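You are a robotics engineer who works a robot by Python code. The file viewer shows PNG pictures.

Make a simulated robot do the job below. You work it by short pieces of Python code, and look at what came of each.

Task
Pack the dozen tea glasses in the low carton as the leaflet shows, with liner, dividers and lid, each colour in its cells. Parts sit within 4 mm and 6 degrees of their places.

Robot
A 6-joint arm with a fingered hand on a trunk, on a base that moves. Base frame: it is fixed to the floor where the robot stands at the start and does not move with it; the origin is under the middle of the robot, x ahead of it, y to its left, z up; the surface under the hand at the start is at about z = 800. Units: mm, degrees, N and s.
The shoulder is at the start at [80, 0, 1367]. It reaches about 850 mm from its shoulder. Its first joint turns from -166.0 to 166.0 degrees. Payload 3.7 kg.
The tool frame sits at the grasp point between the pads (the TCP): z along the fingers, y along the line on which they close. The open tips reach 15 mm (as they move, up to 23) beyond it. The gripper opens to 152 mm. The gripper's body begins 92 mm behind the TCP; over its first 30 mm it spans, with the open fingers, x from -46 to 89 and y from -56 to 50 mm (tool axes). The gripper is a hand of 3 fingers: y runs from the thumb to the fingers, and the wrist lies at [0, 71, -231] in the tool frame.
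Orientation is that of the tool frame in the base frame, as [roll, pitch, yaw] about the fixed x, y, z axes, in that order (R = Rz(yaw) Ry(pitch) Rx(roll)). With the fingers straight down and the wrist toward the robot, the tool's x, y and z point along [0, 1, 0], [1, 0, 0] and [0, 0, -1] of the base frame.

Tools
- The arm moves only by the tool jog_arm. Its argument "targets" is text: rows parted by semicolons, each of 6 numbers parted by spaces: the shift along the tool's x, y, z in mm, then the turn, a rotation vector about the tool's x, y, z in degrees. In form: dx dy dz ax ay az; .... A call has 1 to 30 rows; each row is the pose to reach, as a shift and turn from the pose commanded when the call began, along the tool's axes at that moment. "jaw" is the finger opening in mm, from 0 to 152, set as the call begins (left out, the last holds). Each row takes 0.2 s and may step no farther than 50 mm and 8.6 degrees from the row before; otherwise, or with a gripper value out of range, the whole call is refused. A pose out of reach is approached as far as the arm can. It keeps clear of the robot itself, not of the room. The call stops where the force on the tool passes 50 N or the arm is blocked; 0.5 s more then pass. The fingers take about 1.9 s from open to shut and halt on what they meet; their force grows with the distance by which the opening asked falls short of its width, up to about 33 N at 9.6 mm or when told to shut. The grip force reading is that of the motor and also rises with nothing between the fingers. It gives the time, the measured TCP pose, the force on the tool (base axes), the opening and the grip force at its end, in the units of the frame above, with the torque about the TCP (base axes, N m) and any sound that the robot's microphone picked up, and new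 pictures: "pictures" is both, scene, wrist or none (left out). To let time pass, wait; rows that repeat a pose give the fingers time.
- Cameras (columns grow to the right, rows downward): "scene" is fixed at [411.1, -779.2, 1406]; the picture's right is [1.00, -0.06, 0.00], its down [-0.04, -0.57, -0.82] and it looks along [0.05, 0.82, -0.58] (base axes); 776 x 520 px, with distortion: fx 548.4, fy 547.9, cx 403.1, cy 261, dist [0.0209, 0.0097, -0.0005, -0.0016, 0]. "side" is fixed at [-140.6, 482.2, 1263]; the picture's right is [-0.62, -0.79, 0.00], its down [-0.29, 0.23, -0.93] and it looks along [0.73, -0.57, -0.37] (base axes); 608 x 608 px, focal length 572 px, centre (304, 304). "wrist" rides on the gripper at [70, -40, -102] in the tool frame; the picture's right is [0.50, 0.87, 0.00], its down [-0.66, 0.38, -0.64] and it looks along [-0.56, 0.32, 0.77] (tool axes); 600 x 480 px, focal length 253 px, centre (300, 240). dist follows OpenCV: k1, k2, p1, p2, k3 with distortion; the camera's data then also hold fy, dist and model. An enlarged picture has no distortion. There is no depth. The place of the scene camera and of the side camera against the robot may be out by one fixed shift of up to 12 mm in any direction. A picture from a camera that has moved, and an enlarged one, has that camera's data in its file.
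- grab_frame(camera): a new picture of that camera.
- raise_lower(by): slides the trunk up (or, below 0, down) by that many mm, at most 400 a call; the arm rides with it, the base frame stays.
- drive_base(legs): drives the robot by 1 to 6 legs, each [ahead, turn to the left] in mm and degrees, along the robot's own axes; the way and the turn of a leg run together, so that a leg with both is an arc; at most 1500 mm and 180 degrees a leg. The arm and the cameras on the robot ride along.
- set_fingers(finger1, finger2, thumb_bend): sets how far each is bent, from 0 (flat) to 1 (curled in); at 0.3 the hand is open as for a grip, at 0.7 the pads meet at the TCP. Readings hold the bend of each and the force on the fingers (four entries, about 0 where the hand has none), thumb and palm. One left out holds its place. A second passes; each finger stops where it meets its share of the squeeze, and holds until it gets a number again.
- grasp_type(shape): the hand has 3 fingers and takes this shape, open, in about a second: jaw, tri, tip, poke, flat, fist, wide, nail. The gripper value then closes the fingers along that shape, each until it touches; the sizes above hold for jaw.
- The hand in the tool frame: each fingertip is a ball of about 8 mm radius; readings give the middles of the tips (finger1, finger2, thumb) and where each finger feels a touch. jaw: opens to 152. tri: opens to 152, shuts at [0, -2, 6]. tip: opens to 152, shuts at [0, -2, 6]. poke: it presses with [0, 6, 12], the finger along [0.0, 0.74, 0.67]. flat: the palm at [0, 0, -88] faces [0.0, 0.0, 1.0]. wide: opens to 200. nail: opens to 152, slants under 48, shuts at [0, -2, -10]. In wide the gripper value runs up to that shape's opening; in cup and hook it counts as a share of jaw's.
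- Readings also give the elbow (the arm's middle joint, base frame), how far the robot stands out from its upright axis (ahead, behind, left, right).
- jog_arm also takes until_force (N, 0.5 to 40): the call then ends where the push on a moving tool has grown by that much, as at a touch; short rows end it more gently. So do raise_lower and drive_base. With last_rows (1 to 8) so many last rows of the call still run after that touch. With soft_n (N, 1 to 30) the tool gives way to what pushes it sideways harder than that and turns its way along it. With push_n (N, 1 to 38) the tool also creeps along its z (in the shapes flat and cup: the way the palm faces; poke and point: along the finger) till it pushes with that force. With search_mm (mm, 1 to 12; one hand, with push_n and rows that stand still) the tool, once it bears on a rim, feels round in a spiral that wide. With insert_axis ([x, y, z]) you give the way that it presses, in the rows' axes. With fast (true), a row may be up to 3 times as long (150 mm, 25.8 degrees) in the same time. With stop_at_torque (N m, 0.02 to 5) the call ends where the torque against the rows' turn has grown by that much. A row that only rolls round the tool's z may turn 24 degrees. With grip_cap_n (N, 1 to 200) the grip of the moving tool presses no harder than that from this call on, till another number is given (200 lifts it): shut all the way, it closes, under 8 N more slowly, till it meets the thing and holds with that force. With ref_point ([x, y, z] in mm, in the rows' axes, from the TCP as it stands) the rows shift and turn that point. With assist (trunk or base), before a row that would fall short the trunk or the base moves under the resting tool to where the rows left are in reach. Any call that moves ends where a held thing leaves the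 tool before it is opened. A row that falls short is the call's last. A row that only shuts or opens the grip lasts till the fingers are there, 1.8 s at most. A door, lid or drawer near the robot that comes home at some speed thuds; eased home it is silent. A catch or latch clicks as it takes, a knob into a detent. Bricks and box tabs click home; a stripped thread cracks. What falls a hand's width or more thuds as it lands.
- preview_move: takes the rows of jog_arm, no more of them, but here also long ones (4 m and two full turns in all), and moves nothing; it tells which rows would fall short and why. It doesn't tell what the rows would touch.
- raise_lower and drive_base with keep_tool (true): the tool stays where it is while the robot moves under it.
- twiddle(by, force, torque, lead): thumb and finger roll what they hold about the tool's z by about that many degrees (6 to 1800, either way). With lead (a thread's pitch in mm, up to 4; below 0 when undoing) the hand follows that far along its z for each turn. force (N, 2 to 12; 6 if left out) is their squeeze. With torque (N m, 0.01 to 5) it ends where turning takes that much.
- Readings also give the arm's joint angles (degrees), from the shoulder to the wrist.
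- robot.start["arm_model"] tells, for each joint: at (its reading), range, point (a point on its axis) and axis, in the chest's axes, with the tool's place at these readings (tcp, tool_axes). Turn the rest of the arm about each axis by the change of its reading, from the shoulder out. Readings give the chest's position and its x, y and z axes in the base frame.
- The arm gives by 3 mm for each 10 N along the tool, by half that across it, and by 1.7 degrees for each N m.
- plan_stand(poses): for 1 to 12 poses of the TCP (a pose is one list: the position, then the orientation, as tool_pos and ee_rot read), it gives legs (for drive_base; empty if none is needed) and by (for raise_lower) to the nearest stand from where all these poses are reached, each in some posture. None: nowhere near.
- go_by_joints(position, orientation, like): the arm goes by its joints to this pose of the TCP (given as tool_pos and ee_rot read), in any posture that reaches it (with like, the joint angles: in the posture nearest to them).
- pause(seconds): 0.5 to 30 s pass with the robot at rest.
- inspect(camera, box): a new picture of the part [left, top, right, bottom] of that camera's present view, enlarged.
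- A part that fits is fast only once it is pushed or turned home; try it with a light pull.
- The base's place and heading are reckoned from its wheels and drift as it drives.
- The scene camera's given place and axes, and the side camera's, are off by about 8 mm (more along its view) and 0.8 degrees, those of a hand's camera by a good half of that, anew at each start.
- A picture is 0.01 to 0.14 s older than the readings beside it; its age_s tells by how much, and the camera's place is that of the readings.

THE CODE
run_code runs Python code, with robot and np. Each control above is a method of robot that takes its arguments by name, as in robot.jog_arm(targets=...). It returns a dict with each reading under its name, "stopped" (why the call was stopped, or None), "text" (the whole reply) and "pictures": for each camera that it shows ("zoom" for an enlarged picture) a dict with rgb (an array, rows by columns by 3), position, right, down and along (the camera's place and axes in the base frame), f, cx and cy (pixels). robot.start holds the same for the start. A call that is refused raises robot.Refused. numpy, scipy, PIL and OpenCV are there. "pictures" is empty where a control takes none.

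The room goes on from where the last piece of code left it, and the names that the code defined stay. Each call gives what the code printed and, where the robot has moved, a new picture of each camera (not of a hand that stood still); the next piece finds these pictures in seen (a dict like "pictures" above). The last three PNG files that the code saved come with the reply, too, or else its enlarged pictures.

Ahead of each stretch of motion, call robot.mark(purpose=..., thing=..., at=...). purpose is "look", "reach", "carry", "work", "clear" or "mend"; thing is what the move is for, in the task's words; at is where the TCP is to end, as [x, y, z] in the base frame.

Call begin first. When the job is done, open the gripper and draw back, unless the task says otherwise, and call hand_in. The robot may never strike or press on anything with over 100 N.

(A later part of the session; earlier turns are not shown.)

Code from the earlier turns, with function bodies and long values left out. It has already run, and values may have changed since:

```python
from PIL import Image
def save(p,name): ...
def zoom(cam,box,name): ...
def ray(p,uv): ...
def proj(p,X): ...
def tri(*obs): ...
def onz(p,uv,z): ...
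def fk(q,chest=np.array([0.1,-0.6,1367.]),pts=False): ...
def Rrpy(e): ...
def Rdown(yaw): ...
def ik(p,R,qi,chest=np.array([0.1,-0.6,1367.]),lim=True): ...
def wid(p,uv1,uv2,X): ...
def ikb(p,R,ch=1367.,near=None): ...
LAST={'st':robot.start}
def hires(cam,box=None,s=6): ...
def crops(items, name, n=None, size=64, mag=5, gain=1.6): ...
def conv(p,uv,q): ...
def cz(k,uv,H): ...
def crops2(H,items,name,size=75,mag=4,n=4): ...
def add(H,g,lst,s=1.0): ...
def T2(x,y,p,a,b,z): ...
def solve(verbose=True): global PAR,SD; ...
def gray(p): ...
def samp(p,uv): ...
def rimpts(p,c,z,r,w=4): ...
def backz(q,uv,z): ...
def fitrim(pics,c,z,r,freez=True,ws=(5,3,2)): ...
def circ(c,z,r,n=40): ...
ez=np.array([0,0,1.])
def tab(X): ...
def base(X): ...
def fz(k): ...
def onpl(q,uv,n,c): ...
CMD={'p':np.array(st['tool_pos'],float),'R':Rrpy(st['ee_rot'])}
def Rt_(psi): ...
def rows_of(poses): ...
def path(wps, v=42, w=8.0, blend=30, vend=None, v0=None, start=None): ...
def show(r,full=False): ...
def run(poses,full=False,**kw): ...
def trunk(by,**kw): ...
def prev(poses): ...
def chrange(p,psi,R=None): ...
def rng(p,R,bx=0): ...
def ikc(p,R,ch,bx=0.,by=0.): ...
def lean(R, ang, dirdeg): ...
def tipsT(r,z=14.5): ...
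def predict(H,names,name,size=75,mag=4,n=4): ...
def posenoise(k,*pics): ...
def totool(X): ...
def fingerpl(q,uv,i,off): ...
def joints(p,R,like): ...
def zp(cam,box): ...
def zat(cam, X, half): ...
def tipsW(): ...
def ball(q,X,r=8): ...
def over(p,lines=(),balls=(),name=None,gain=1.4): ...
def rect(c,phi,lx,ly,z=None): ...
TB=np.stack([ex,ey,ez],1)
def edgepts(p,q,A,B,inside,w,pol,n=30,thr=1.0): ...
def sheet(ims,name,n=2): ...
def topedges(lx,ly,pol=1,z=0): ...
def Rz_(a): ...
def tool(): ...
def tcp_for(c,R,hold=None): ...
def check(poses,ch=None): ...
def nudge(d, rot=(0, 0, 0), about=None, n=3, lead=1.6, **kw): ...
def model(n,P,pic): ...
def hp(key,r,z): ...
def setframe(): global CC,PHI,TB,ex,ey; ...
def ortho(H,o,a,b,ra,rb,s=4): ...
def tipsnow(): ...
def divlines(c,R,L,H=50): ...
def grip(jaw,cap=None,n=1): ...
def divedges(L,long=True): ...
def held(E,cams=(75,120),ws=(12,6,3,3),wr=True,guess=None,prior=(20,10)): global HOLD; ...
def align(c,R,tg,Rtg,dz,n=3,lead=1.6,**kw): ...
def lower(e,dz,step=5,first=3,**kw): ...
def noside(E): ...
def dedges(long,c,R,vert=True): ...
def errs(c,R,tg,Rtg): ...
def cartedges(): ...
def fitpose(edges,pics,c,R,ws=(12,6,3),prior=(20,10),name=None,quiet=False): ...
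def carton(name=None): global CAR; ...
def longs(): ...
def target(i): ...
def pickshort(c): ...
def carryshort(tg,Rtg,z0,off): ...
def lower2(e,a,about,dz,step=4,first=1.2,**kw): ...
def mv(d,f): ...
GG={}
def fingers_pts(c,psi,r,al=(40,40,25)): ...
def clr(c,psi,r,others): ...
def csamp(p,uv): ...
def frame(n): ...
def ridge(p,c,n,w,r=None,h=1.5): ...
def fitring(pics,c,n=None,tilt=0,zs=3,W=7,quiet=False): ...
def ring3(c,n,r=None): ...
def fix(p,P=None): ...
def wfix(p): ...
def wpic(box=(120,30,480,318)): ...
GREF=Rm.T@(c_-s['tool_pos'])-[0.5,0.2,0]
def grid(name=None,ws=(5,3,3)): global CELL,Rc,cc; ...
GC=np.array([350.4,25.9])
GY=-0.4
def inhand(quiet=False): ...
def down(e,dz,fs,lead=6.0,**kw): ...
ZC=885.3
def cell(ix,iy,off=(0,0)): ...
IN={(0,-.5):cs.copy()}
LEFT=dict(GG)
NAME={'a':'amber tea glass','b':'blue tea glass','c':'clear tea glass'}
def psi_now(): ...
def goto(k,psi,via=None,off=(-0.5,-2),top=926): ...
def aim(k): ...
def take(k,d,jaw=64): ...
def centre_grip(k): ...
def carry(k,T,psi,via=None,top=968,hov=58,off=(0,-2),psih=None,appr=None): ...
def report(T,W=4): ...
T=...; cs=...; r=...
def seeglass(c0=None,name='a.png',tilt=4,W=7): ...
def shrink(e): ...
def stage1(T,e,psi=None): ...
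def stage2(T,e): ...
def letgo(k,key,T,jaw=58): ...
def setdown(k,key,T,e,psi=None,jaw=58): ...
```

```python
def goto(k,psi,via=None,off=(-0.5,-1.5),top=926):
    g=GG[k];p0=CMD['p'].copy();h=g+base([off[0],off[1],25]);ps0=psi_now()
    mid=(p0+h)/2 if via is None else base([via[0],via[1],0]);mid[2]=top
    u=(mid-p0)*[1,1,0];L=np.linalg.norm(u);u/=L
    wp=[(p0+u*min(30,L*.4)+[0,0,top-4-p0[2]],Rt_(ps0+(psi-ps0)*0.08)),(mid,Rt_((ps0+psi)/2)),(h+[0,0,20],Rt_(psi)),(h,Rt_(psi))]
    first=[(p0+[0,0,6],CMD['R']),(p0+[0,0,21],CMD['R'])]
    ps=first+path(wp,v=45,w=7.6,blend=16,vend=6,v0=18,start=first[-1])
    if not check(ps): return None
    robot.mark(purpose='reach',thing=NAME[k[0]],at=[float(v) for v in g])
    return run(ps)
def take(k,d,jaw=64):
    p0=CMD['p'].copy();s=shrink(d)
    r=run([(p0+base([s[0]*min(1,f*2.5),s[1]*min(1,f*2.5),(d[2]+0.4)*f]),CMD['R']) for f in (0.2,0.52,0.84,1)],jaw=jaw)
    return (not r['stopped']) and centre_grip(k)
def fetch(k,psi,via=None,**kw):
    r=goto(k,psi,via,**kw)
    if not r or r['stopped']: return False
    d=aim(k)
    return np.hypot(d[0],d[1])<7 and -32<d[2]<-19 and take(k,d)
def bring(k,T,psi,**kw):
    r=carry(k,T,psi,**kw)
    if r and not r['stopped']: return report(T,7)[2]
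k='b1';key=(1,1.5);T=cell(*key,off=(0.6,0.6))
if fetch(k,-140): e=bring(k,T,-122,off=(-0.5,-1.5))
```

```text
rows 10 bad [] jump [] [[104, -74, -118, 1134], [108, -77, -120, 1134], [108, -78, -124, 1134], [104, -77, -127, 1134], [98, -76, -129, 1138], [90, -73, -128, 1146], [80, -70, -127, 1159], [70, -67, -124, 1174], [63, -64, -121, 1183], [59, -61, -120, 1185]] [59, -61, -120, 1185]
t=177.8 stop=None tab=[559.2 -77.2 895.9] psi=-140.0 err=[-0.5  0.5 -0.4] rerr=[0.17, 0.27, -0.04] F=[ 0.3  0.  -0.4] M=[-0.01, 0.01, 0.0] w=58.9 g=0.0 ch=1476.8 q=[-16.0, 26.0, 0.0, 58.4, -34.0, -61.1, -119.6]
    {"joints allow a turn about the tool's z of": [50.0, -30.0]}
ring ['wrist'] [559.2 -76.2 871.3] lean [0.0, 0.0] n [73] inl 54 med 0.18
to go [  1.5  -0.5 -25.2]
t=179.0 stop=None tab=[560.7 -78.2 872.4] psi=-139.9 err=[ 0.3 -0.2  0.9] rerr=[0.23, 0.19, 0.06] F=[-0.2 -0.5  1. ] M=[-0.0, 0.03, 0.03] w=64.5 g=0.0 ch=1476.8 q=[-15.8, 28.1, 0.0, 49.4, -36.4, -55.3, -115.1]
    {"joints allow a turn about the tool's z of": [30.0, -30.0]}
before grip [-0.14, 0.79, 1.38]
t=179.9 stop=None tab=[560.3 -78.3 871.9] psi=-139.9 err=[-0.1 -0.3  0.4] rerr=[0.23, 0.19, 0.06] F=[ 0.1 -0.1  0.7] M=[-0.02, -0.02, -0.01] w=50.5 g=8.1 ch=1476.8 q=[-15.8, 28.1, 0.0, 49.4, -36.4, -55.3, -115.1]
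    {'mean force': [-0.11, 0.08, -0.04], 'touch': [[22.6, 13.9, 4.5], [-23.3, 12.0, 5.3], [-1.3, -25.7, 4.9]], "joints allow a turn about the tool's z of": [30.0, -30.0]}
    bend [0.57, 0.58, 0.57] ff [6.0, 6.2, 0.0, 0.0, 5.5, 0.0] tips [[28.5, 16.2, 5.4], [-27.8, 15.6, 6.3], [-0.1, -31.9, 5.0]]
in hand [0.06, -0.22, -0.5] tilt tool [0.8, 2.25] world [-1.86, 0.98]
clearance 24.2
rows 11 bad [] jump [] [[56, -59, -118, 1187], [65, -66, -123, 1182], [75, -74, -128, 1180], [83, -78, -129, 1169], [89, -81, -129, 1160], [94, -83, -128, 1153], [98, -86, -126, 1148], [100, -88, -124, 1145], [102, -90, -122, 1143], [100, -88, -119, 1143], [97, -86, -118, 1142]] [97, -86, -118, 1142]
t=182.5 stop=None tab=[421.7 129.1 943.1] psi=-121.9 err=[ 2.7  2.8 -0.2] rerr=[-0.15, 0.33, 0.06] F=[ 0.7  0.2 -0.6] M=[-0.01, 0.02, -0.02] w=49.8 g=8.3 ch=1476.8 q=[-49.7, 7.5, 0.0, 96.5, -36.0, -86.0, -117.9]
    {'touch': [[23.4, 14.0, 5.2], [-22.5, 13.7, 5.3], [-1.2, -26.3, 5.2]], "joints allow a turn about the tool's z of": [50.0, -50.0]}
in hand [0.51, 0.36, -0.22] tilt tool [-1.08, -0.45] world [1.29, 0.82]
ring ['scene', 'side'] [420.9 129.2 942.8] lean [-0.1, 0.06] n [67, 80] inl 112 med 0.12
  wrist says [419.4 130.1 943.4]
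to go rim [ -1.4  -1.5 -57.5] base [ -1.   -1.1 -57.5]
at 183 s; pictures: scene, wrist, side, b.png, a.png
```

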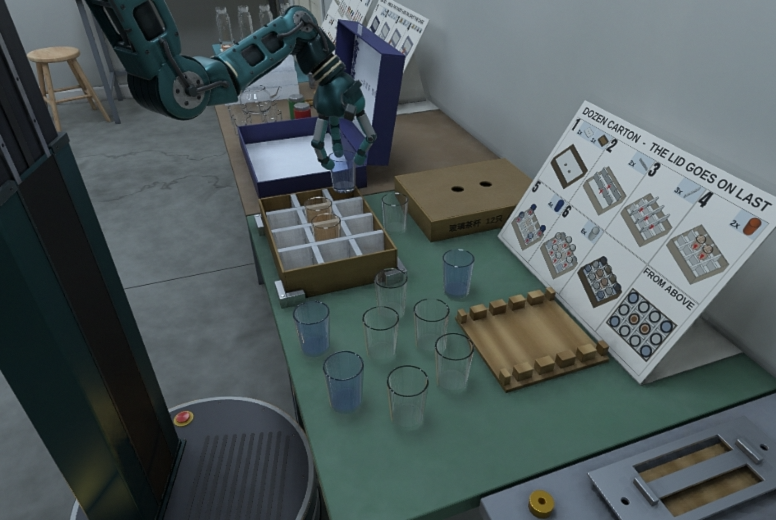

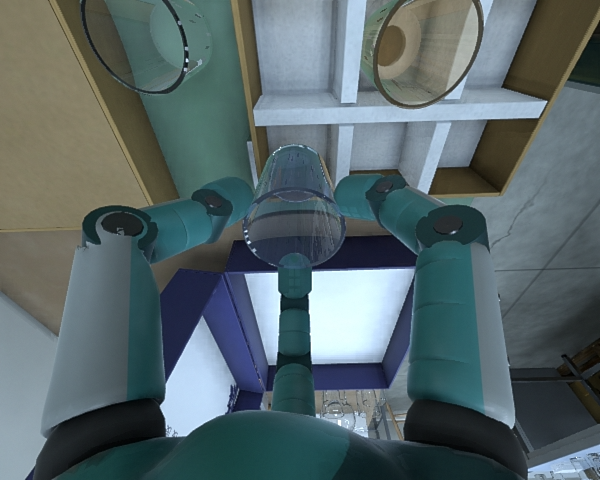

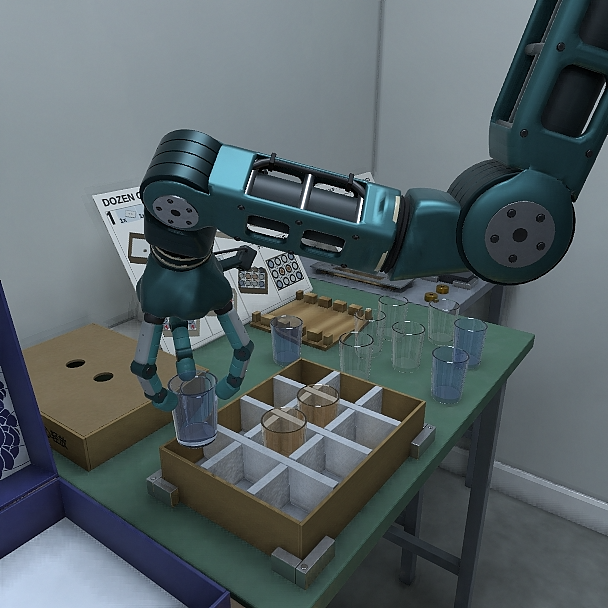

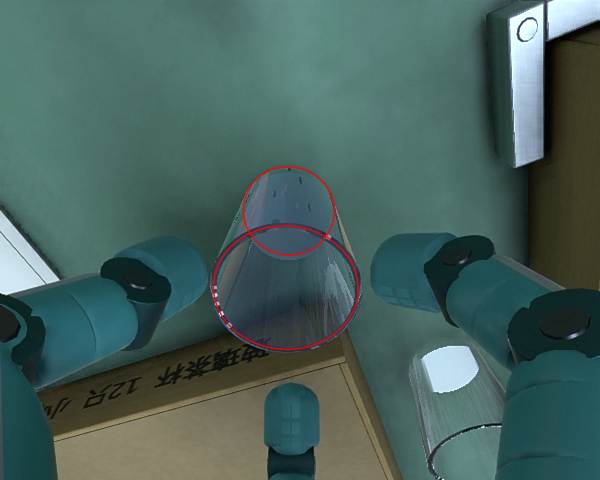

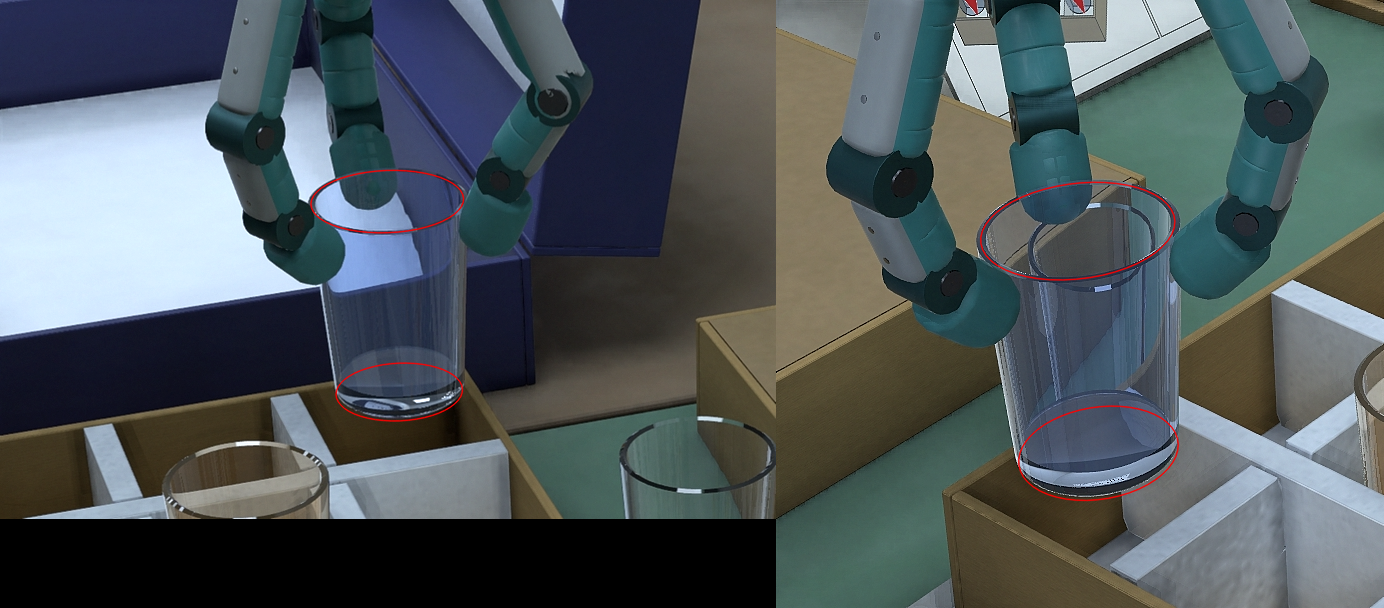

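```python
def seeglass(c0=None,name='a.png',tilt=3,W=7):
    q,cw,nw,n=inhand(True);c0=cw+base([1.5,0,1]) if c0 is None else c0
    pics=[zat('scene',c0-[0,0,25],44),zat('side',c0-[0,0,25],75)]
    cs,m=fitring(pics,c0,-tool()[1][:,2],tilt=tilt,W=W)
    sheet([over(p,[ring3(cs,m),ring3(cs-m*71.5,m,22)]) for p in pics],name)
    if np.linalg.norm(cs-cw)>5: raise Exception(f'fits disagree {tab(cw)}')
    return cs,m
if setdown(k,key,T,e):
    k='b2';key=(1,-1.5);T=cell(*key,off=(0.6,-0.6));e=None
    if fetch(k,-152): e=bring(k,T,-148,off=(0,-1.5),top=958)
```

```text
t=184.1 stop=None tab=[419.8 125.7 892.5] psi=-121.9 err=[ 1.3  0.1 -1.3] rerr=[0.02, 0.22, 0.06] F=[-0.3  0.4 -0.8] M=[0.02, 0.01, -0.01] w=49.8 g=8.1 ch=1478.2 q=[-49.3, 6.7, 0.0, 86.3, -36.7, -76.8, -111.5]
    {'touch': [[23.8, 13.6, 4.6], [-22.8, 13.1, 4.9], [-0.8, -25.3, 4.8]], "joints allow a turn about the tool's z of": [70.0, -50.0]}
ring ['scene', 'side'] [420.8 125.3 890.4] lean [-0.66, -0.5] n [43, 78] inl 78 med 0.22
to go rim [-1.3  2.4 -5.1] base [-2.2  1.8 -5.1]
t=185.1 stop=None tab=[416.8 126.9 886.7] psi=-121.9 err=[-0.3  0.1 -1.2] rerr=[-0.06, 0.28, 0.06] F=[ 0.2  0.2 -1.3] M=[0.02, 0.02, -0.03] w=49.8 g=7.8 ch=1478.2 q=[-49.7, 6.7, 0.0, 85.3, -37.0, -76.4, -110.6]
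    {'touch': [[22.4, 14.8, 4.5], [-22.3, 12.6, 5.0], [-0.8, -26.2, 4.7]], "joints allow a turn about the tool's z of": [80.0, -50.0]}
ring ['scene', 'side'] [417.3 127.8 886.8] lean [-0.1, -0.13] n [71, 77] inl 110 med 0.19
to go rim [ 2.2 -0.  -1.5] base [ 2.1 -0.2 -1.5]
t=186.4 stop=None tab=[417.2 127.1 886.8] psi=-121.9 err=[ 0.1  0.3 -1.1] rerr=[0.02, 0.22, 0.06] F=[ 0.  -0.2  0.8] M=[0.0, 0.0, -0.01] w=58.4 g=0.0 ch=1478.2 q=[-49.7, 6.8, 0.0, 85.3, -37.0, -76.3, -110.6]
    {'mean force': [-0.09, -0.09, -0.41], "joints allow a turn about the tool's z of": [80.0, -50.0]}
    bend [0.55, 0.55, 0.54] ff [0.0, 0.0, 0.1, 0.0, 0.0, 0.0] tips [[30.4, 17.8, 6.2], [-31.7, 17.9, 5.8], [-0.4, -37.3, 6.4]]
ring ['scene', 'side'] [417.9 128.4 885.4] lean [-0.15, 0.11] n [73, 74] inl 115 med 0.16
placed (1, 1.5) [-1.   1.3  0.1]
rows 12 bad [] jump [] [[87, -78, -111, 1143], [93, -81, -116, 1142], [93, -78, -122, 1143], [88, -74, -125, 1150], [75, -69, -125, 1166], [63, -63, -122, 1182]] [60, -61, -121, 1184]
t=189.3 stop=None tab=[ 534.1 -183.7  896.9] psi=-152.1 err=[ 1.1 -0.4  0.6] rerr=[-0.41, 0.12, -0.14] F=[ 0.4  0.3 -0.1] M=[0.01, -0.0, -0.03] w=58.9 g=0.0 ch=1478.2 q=[-3.3, 25.3, 0.0, 59.9, -34.2, -61.2, -120.5]
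    {"joints allow a turn about the tool's z of": [50.0, -30.0]}
ring ['wrist'] [ 532.6 -182.   870.2] lean [0.0, 0.0] n [90] inl 78 med 0.11
to go [ -0.3  -0.1 -27.2]
t=190.5 stop=None tab=[ 534.9 -183.8  871. ] psi=-152.0 err=[ 1.9 -0.5  1.5] rerr=[-0.41, 0.12, -0.04] F=[-0.3 -0.   0.3] M=[0.03, 0.02, -0.01] w=64.4 g=0.1 ch=1478.2 q=[-3.2, 27.1, 0.0, 50.8, -36.7, -55.1, -115.6]
    {"joints allow a turn about the tool's z of": [30.0, -30.0]}
before grip [0.06, 0.09, 0.31]
t=191.5 stop=None tab=[ 534.7 -183.9  870.8] psi=-152.1 err=[ 1.7 -0.6  1.3] rerr=[-0.41, 0.12, -0.14] F=[-0.5  0.1 -0.2] M=[-0.01, 0.0, 0.01] w=49.3 g=8.0 ch=1478.2 q=[-3.2, 27.0, 0.0, 50.8, -36.8, -55.1, -115.6]
    {'mean force': [0.19, -0.31, -0.13], 'touch': [[22.3, 14.1, 5.2], [-22.6, 13.5, 5.0], [-0.6, -26.9, 4.5]], "joints allow a turn about the tool's z of": [30.0, -30.0]}
    bend [0.58, 0.58, 0.57] ff [6.9, 6.6, 0.0, 0.0, 6.7, 0.0] tips [[27.7, 16.4, 6.5], [-27.4, 15.3, 5.9], [0.6, -31.4, 6.3]]
in hand [-0.46, 0.5, -0.22] tilt tool [-0.18, -0.52] world [0.53, 0.02]
clearance 47.5
rows 9 bad [] jump [] [[56, -58, -118, 1186], [64, -64, -123, 1182], [74, -71, -128, 1179], [84, -76, -129, 1166], [92, -80, -129, 1153], [100, -83, -128, 1144], [105, -85, -127, 1140], [106, -85, -125, 1138], [104, -83, -124, 1138]] [104, -83, -124, 1138]
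t=193.8 stop=None tab=[419.2 -78.5 943.7] psi=-148.0 err=[ 1.1 -0.2  0.4] rerr=[-0.16, 0.25, -0.04] F=[ 0.2 -0.3 -1.4] M=[-0.01, 0.01, -0.02] w=48.9 g=8.5 ch=1478.2 q=[-16.9, 1.6, 0.0, 104.1, -33.8, -83.8, -124.2]
    {'touch': [[22.8, 14.0, 5.1], [-22.6, 12.8, 5.0], [-0.8, -25.5, 5.4]], "joints allow a turn about the tool's z of": [50.0, -40.0]}
ring ['scene', 'side'] [419.4 -76.6 945.1] lean [0.85, -0.29] n [64, 78] inl 118 med 0.13
to go rim [ -1.3  -0.3 -59.8] base [ -0.2  -0.7 -59.8]
at 194 s; pictures: scene, wrist, side, b.png, a.png
```

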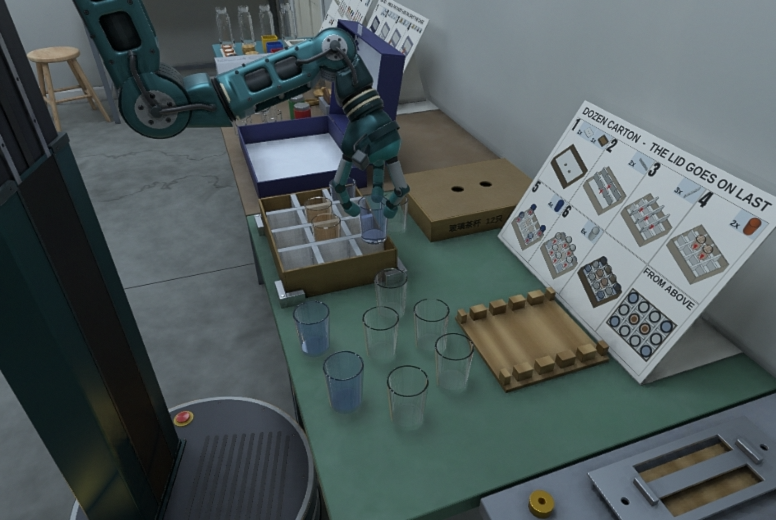

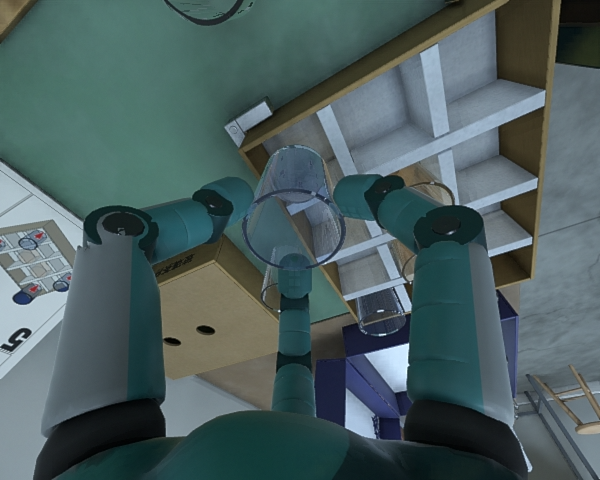

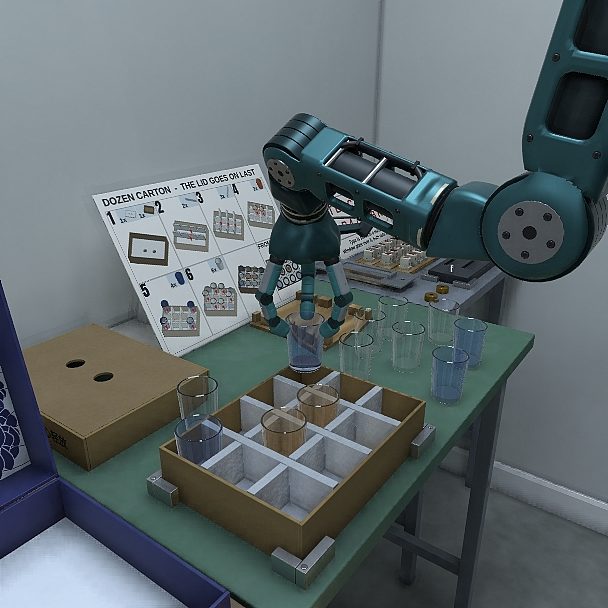

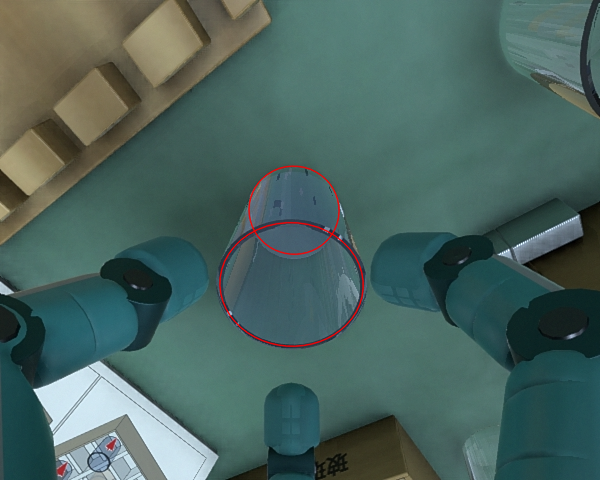

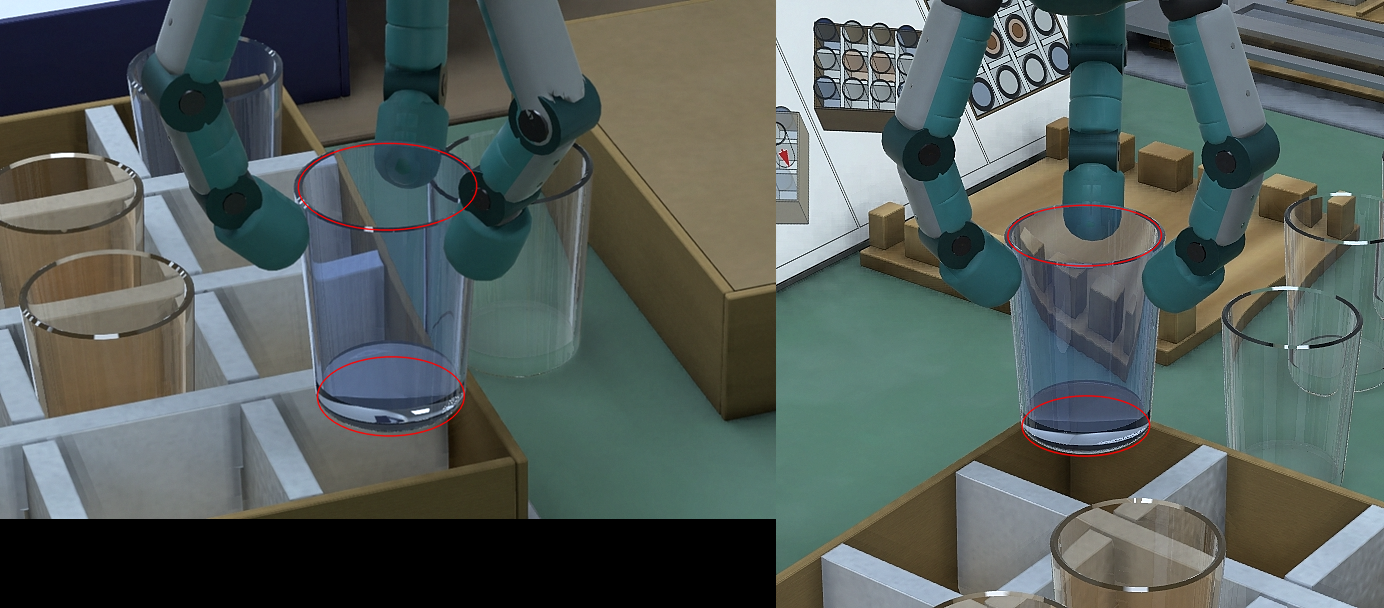

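```python
def stage2(T,e):
    dz=max(-e[2],LAST['st']['tool_pos'][2]-884.6)+1.1
    r=down(shrink(e),dz,(0.35,0.65,0.85,1),lead=4,until_force=2.5)
    return report(T)
if setdown(k,key,T,e):
    k='b3';key=(-1,1.5);T=cell(*key,off=(-0.6,0.6));e=None
    if fetch(k,-160): e=bring(k,T,-118,off=(-0.5,-1.5),top=960,via=(278,-50))
```

```text
t=195.5 stop=None tab=[417.3 -77.3 892.7] psi=-148.0 err=[-0.7  1.5  1.2] rerr=[-0.07, 0.31, -0.04] F=[-0.5 -0.2 -0.7] M=[-0.0, -0.01, 0.02] w=48.8 g=7.9 ch=1478.2 q=[-17.0, 1.1, 0.0, 93.3, -35.0, -74.5, -117.7]
    {'touch': [[21.7, 13.5, 6.0], [-22.8, 13.2, 4.8], [-1.1, -25.7, 4.5]], "joints allow a turn about the tool's z of": [70.0, -40.0]}
ring ['scene', 'side'] [418.5 -76.3 892.9] lean [0.88, -0.35] n [73, 80] inl 120 med 0.11
to go rim [-0.4 -0.6 -7.6] base [ 0.7 -1.1 -7.6]
t=197.0 stop=stopped in row 4: the force on the tool changed by as much as was asked; the commanded pose now lies on the row's line, as far along as the tool got tab=[418.5 -79.1 884.5] psi=-148.0 err=[0. 0. 0.] rerr=[0.0, 0.0, 0.0] F=[-0.2  0.4 -0.3] M=[0.0, 0.0, -0.03] w=49.1 g=8.3 ch=1478.1 q=[-16.8, 1.3, 0.0, 91.5, -35.2, -73.0, -116.8]
    {'touch': [[22.2, 14.2, 7.0], [-23.7, 12.9, 4.8], [-0.1, -25.5, 5.6]], "joints allow a turn about the tool's z of": [80.0, -40.0], 'stopped in row 4': "the force on the tool changed by as much as was asked; the commanded pose now lies on the row's line, as far along as the tool got"}
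    bend [0.57, 0.58, 0.57] ff [6.2, 6.9, 0.0, 0.1, 6.8, 0.0] tips [[27.7, 16.4, 6.5], [-27.4, 15.3, 5.9], [0.2, -30.6, 4.9]]
time: 197.0
tool_pos: [424.0, 40.4, 884.5]
ee_rot: [180.0, -0.3, -131.9]
force: [-0.3, 0.3, -0.3]
wrist_torque: [0.0, 0.0, -0.03]
width: 49.1
gripper_force: 8.3
shape: jaw
bend: [0.57, 0.58, 0.57]
finger forces: [6.2, 6.9, 0.0, 0.1, 6.8, 0.0]
fingertips: [[27.7, 16.4, 6.5], [-27.4, 15.3, 5.9], [0.2, -30.6, 4.9]]
touch: [[22.2, 14.2, 7.0], [-23.7, 12.9, 4.8], [-0.1, -25.5, 5.6]]
joint angles: [-16.
ring ['scene', 'side'] [419.  -77.1 885.4] lean [0.01, -0.16] n [76, 76] inl 134 med 0.11
to go rim [-0.9  0.2 -0.1] base [-0.9  0.  -0.1]
t=198.2 stop=None tab=[418.3 -79.2 884.5] psi=-148.0 err=[-0.2 -0.1  0. ] rerr=[0.08, 0.05, -0.0] F=[ 0.5 -0.5  0.2] M=[-0.01, -0.02, 0.04] w=57.6 g=0.1 ch=1478.2 q=[-16.8, 1.3, 0.0, 91.4, -35.2, -73.0, -116.9]
    {'mean force': [-0.11, 0.08, -0.08], "joints allow a turn about the tool's z of": [80.0, -40.0]}
    bend [0.55, 0.55, 0.55] ff [0.1, 0.1, 0.1, 0.0, 0.0, 0.0] tips [[31.9, 19.4, 5.9], [-31.9, 18.1, 5.5], [-0.5, -36.0, 6.6]]
ring ['scene', 'side'] [418.8 -76.9 885.3] lean [-0.04, 0.06] n [74, 80] inl 139 med 0.11
placed (1, -1.5) [ 1.3 -0.6  0. ]
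rows 10 bad [] jump [] [[93, -74, -117, 1138], [96, -77, -119, 1138], [101, -78, -123, 1136], [106, -77, -127, 1135], [110, -75, -131, 1135], [112, -72, -135, 1136], [113, -68, -141, 1137], [112, -66, -146, 1137], [110, -63, -147, 1137], [108, -61, -146, 1137]] [108, -61, -146, 1137]
t=200.6 stop=None tab=[ 268.8 -235.4  896.7] psi=-159.6 err=[-0.6 -0.6  0.4] rerr=[-0.0, -0.0, 0.36] F=[ 0.2  0.  -0.1] M=[0.0, 0.0, 0.01] w=57.9 g=0.2 ch=1478.2 q=[25.2, -12.7, 0.0, 108.1, -20.6, -60.5, -147.0]
    {"joints allow a turn about the tool's z of": [90.0, -10.0]}
ring ['wrist'] [ 268.5 -233.6  871.1] lean [0.0, 0.0] n [90] inl 79 med 0.2
to go [  0.6  -0.1 -26.2]
t=201.7 stop=None tab=[ 268.1 -236.6  870.1] psi=-159.6 err=[-1.6 -1.6 -0.4] rerr=[-0.09, -0.03, 0.36] F=[ 0.6 -0.4  0.3] M=[0.01, -0.0, 0.0] w=65.0 g=0.1 ch=1478.2 q=[25.2, -12.3, 0.0, 102.0, -21.9, -55.1, -144.5]
    {"joints allow a turn about the tool's z of": [100.0, -10.0]}
before grip [-0.42, 0.04, -0.26]
t=202.6 stop=None tab=[ 268.  -236.3  869.6] psi=-159.6 err=[-1.8 -1.4 -0.9] rerr=[-0.13, 0.06, 0.36] F=[0.4 0.6 0.6] M=[0.01, 0.01, 0.0] w=50.4 g=7.9 ch=1478.1 q=[25.2, -12.4, 0.0, 101.9, -22.0, -55.1, -144.4]
    {'mean force': [-0.05, 0.04, 0.24], 'touch': [[21.5, 12.5, 5.6], [-22.8, 13.2, 5.4], [-0.9, -26.5, 5.3]], "joints allow a turn about the tool's z of": [100.0, -10.0]}
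    bend [0.58, 0.58, 0.56] ff [6.4, 6.6, 0.0, 0.0, 5.4, 0.0] tips [[26.7, 16.3, 5.4], [-28.2, 16.1, 5.5], [0.4, -32.9, 4.5]]
in hand [-0.76, -0.51, -1.35] tilt tool [-0.31, -0.34] world [0.46, -0.08]
clearance 21.8
rows 14 bad [] jump [] [[105, -58, -145, 1137], [120, -72, -150, 1137], [127, -75, -143, 1145], [130, -80, -130, 1151], [129, -90, -117, 1148], [124, -97, -111, 1139], [119, -98, -109, 1136]] [116, -96, -108, 1136]
t=204.5 stop=None tab=[ 274.5 -118.8  960.7] psi=-146.7 err=[  -7.7 -246.    17.4] rerr=[-0.2, -0.37, -28.74] F=[ 0.3  0.1 -0.5] M=[-0.0, -0.01, 0.01] w=50.9 g=8.3 ch=1478.2 q=[-3.2, -22.6, 0.0, 129.1, -27.3, -76.5, -137.0]
    {'touch': [[21.5, 13.5, 4.7], [-22.7, 13.0, 5.1], [-1.4, -26.7, 4.5]], 'out of reach, approached as far as the arm can': "row 7 (row 7: the arm would meet the robot's body; short by 38.0 mm and 4.0 degrees)", "joints allow a turn about the tool's z of": [50.0, 0.0]}
ring ['scene', 'side'] [ 275.9 -116.2  961.8] lean [0.14, -0.01] n [72, 77] inl 111 med 0.18
to go rim [  6.8 244.9 -76.5] base [  7.  244.9 -76.5]
at 204 s; pictures: scene, wrist, side, b.png, a.png
```

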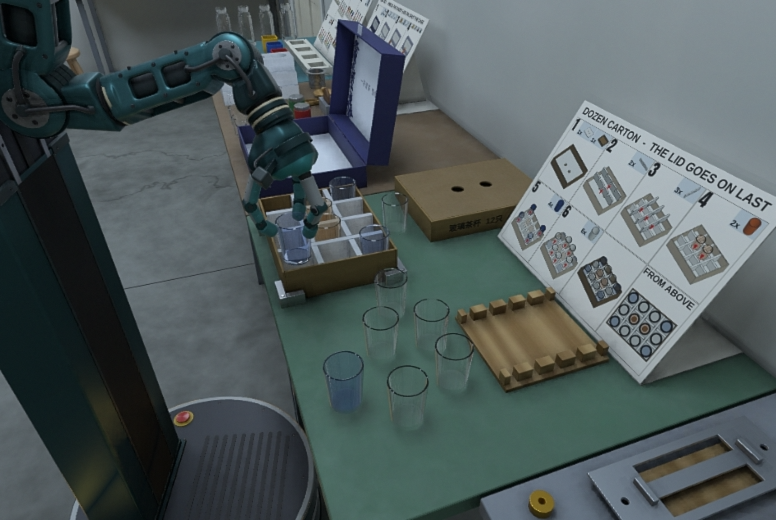

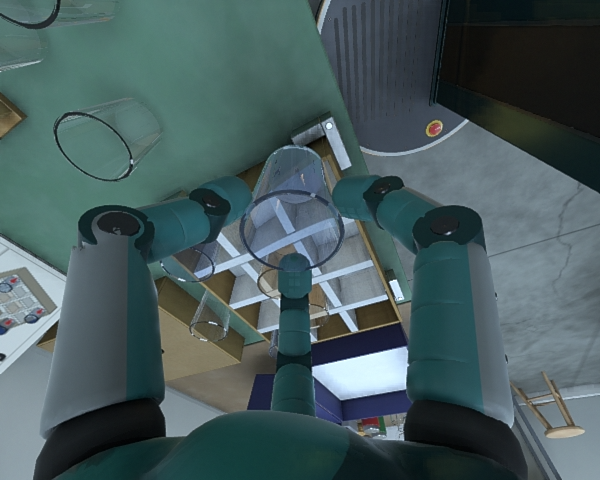

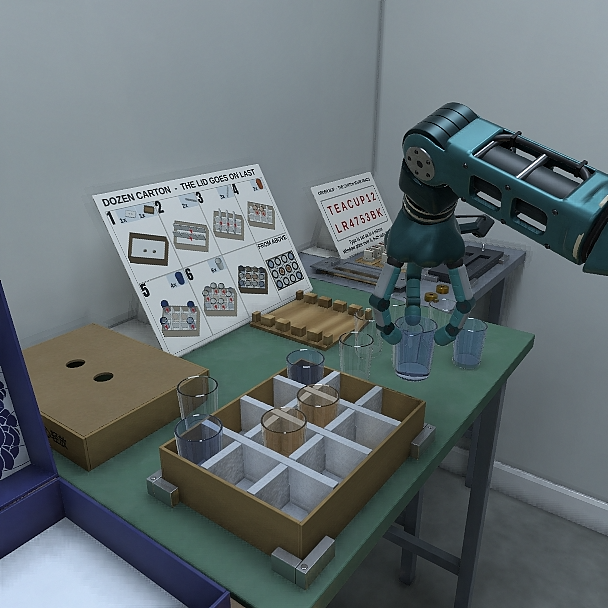

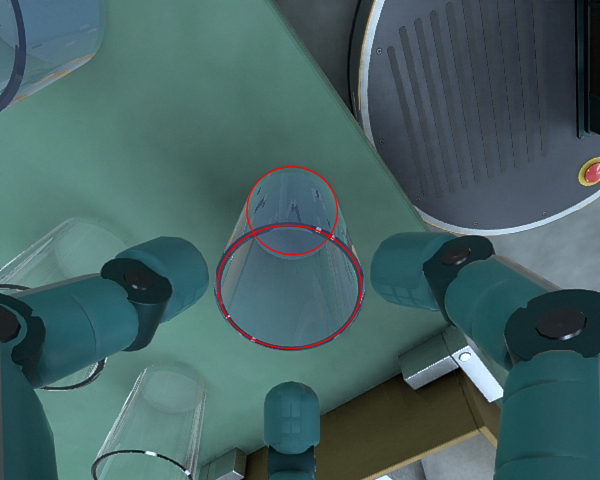

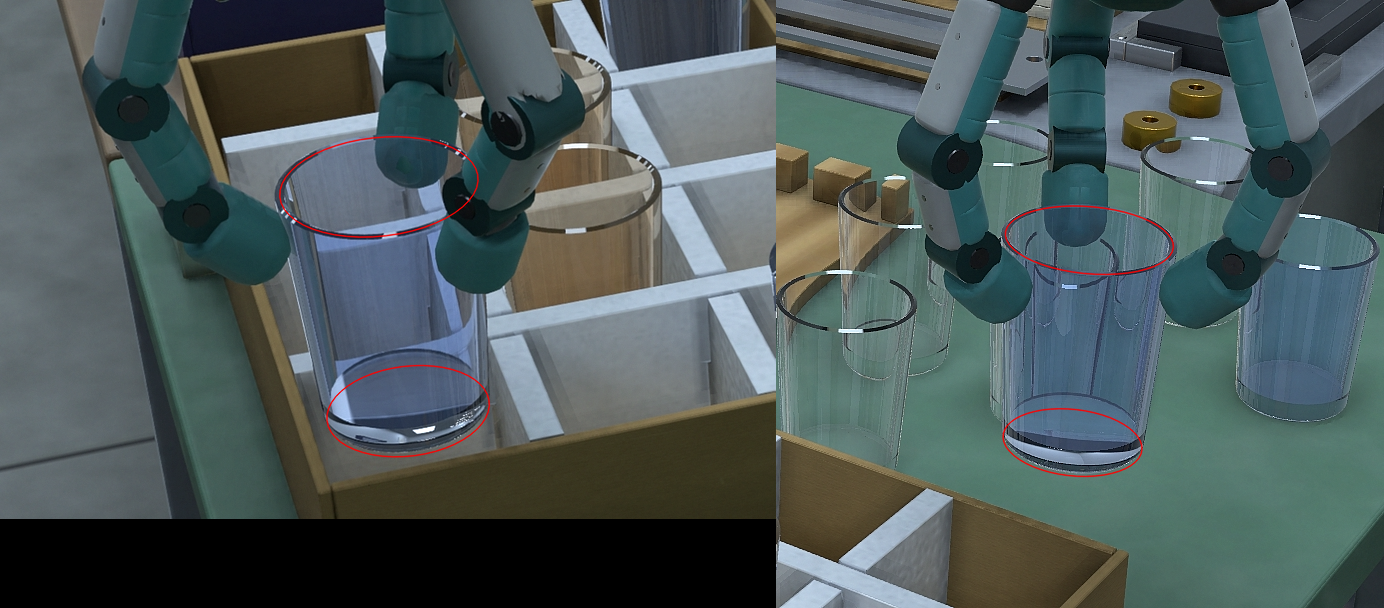

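```python
st=LAST['st'];CMD.update(p=np.array(st['tool_pos'],float),R=Rt_(-146.7))
def prev(ps):
    r=robot.preview_move(targets=rows_of(ps));return r['text']
wp=[(base([296,-40,968]),Rt_(-147)),(base([294,50,968]),Rt_(-134)),(T+base([-0.5,-1.5,80]),Rt_(-120)),(T+base([-0.5,-1.5,58]),Rt_(-120))]
ps=path(wp,v=40,w=7.5,blend=18,vend=6,v0=10)
check(ps);print([round(ikc(p,R,1478)['q2'],1) if 'q2' in ikc(p,R,1478) else None for p,R in ps]);print(prev(ps))
```

```text
rows 9 bad [] jump [] [[129, -80, -132, 1148], [129, -87, -123, 1146], [128, -94, -117, 1143], [127, -97, -113, 1141], [125, -100, -111, 1139], [123, -101, -110, 1137], [121, -101, -109, 1136], [118, -99, -108, 1136], [116, -97, -106, 1136]] [116, -97, -106, 1136]
[np.float64(-22.0), np.float64(-20.3), np.float64(-18.0), np.float64(-16.8), np.float64(-14.7), np.float64(-12.6), np.float64(-10.5), np.float64(-9.9), np.float64(-10.2)]
would fall short: row 1, 2, 3, 4, 5, 6, 7, 8, 9 (row 1: the arm would meet the robot's body; short by 19.0 mm and 0.0 degrees; another posture of the arm reaches the last pose; with assist the robot looks for a place from which the rows are in reach)
fingertips at the last pose, as now bent (base frame): [[213.0, 180.0, 935.0], [226.0, 233.0, 935.0], [267.0, 194.0, 936.0]]
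at 204 s; pictures: scene, wrist, side
```

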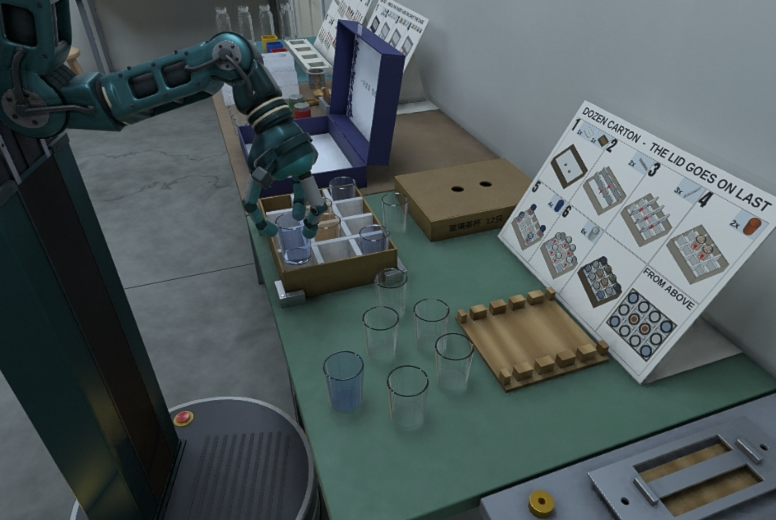

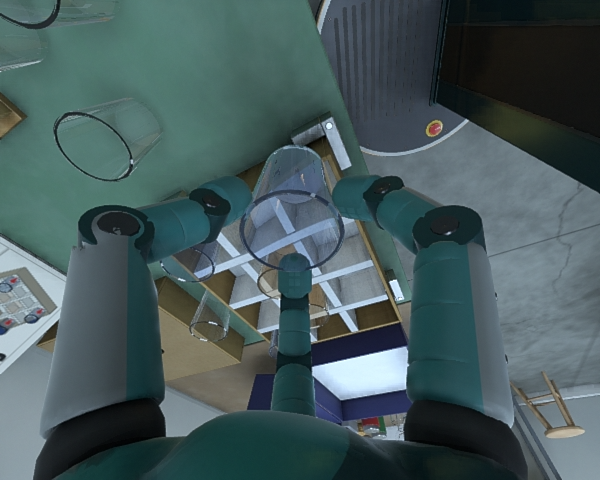

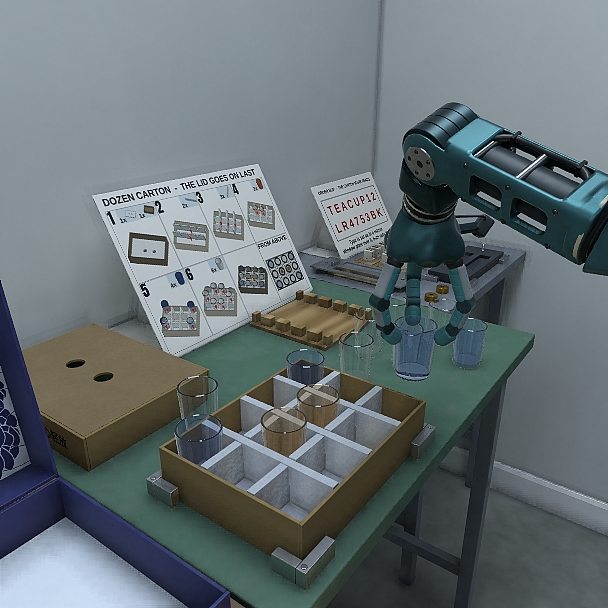

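```python
def okpose(p,psi):
    p=np.array(p,float);ps=[(base([340,-119,965]),Rt_(-150)),(base([350,p[1],p[2]]),Rt_(psi)),(base(p),Rt_(psi))]
    t=prev(ps);return 'fall short' not in t or t.startswith('all') ,t
for y in (-120,-90,-60,-30,0,30,60):
  for z in (965,885):
    lo,hi=235,345
    if not okpose((hi,y,z),-145)[0]: print(y,z,'none',okpose((hi,y,z),-145)[1][:150]);continue
    for i in range(6):
        m_=(lo+hi)/2
        if okpose((m_,y,z),-145)[0]: hi=m_
        else: lo=m_
    s=ikc(base([hi,y,z]),Rt_(-145),1478);print(y,z,round(hi),round(s['q1'],1),round(s['q2'],1),np.round(s['el']),okpose((lo,y,z),-145)[1][:75])
```

```text
-120 965 271 -1.9 -23.0 [ -21.   -4. 1150.] would fall short: row 3 (row 3: the arm would meet the robot's body; short 
-120 885 271 -1.9 -23.3 [ -23.   -4. 1151.] would fall short: row 3 (row 3: the arm would meet the robot's body; short 
-90 965 281 -13.0 -22.0 [ -13.  -22. 1148.] would fall short: row 3 (row 3: the arm would meet the robot's body; short 
-90 885 281 -13.0 -22.4 [ -15.  -23. 1149.] would fall short: row 3 (row 3: the arm would meet the robot's body; short 
-60 965 280 -23.5 -22.1 [  -8.  -39. 1148.] would fall short: row 3 (row 3: the arm would meet the robot's body; short 
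-60 885 280 -23.5 -22.5 [ -10.  -40. 1149.] would fall short: row 3 (row 3: the arm would meet the robot's body; short 
-30 965 268 -34.8 -23.0 [  -3.  -59. 1150.] would fall short: row 3 (row 3: the arm would meet the robot's body; short 
-30 885 268 -34.8 -23.3 [  -4.  -60. 1151.] would fall short: row 3 (row 3: the arm would meet the robot's body; short 
0 965 237 -50.2 -25.7 [   5.  -90. 1155.] every row is in reach
fingertips at the last pose, as now bent (base frame)
0 885 237 -50.2 -25.7 [   5.  -90. 1155.] every row is in reach
fingertips at the last pose, as now bent (base frame)
30 965 237 -59.0 -22.2 [  30.  -84. 1149.] every row is in reach
fingertips at the last pose, as now bent (base frame)
30 885 237 -59.0 -22.6 [  29.  -85. 1149.] every row is in reach
fingertips at the last pose, as now bent (base frame)
60 965 237 -65.8 -18.3 [  50.  -68. 1143.] every row is in reach
fingertips at the last pose, as now bent (base frame)
60 885 237 -65.8 -19.0 [  48.  -72. 1144.] every row is in reach
fingertips at the last pose, as now bent (base frame)
at 204 s; pictures: scene, wrist, side
```

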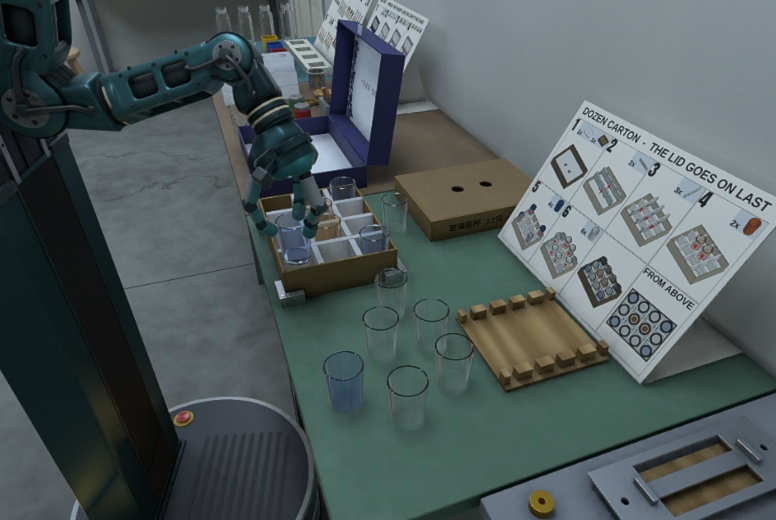

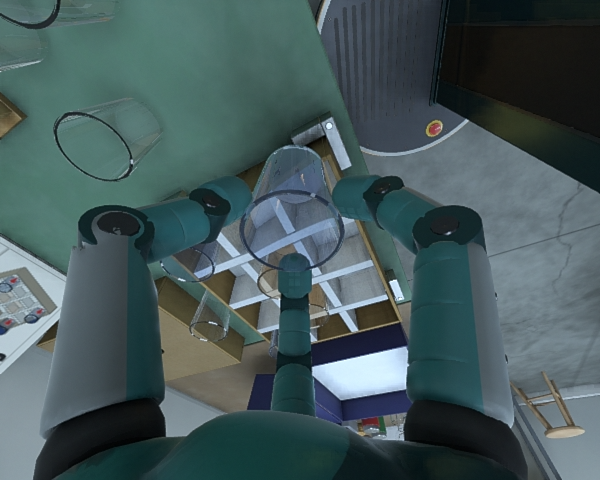

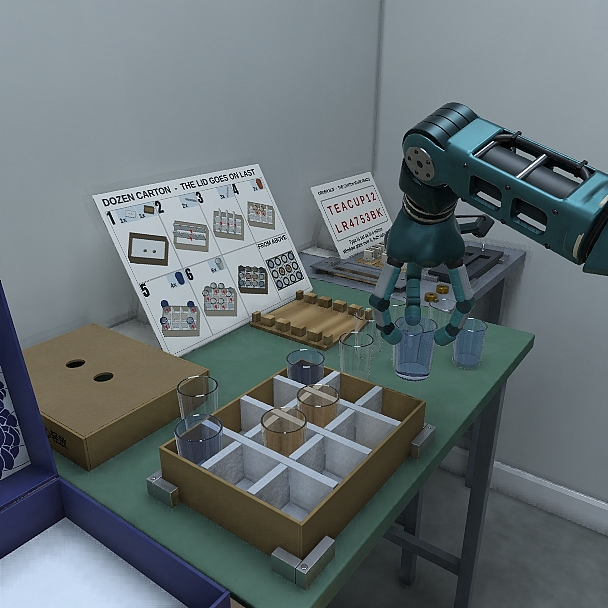

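```python
_check_old=check
def check(poses,ch=None):
    ok=_check_old(poses,ch);S_=[ikc(p,R,ch or LAST['st']['chest position'][2]) for p,R in poses]
    t=prev(poses[:30]);good=t.startswith('every row')
    print('min q2',round(min(s['q2'] for s in S_ if s),1),'' if good else t[:200]);return ok and good
wp=[(base([298,-85,967]),Rt_(-150)),(base([296,50,968]),Rt_(-134)),(T+base([-0.5,-1.5,80]),Rt_(-120)),(T+base([-0.5,-1.5,58]),Rt_(-120))]
ps=path(wp,v=40,w=7.5,blend=18,vend=6,v0=10)
if check(ps):
    robot.mark(purpose='carry',thing='blue tea glass',at=[float(v) for v in T])
    r=run(ps);cs,m,e=report(T,7)
```

```text
rows 9 bad [] jump [] [[129, -82, -131, 1146], [128, -88, -124, 1143], [128, -92, -119, 1143], [127, -96, -115, 1141], [125, -99, -111, 1139], [123, -101, -110, 1137], [121, -101, -109, 1136], [118, -99, -108, 1136], [116, -97, -106, 1136]] [116, -97, -106, 1136]
min q2 -20.6 
t=206.8 stop=None tab=[282.3 125.7 938. ] psi=-119.9 err=[ 0.1 -1.5 -5.3] rerr=[-0.0, -0.0, 0.06] F=[ 0.  -0.2 -0.6] M=[0.04, -0.02, -0.03] w=50.9 g=8.4 ch=1478.2 q=[-67.9, -10.5, 0.0, 115.3, -39.7, -96.1, -105.8]
    {'touch': [[21.9, 12.0, 5.1], [-22.9, 12.9, 5.4], [-1.5, -27.2, 5.5]], "joints allow a turn about the tool's z of": [30.0, -60.0]}
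ring ['scene', 'side'] [285.2 128.  940.9] lean [0.31, -0.28] n [84, 76] inl 140 med 0.11
to go rim [ -2.5   0.7 -55.6] base [ -2.1   0.3 -55.6]
at 207 s; pictures: scene, wrist, side, a.png
```

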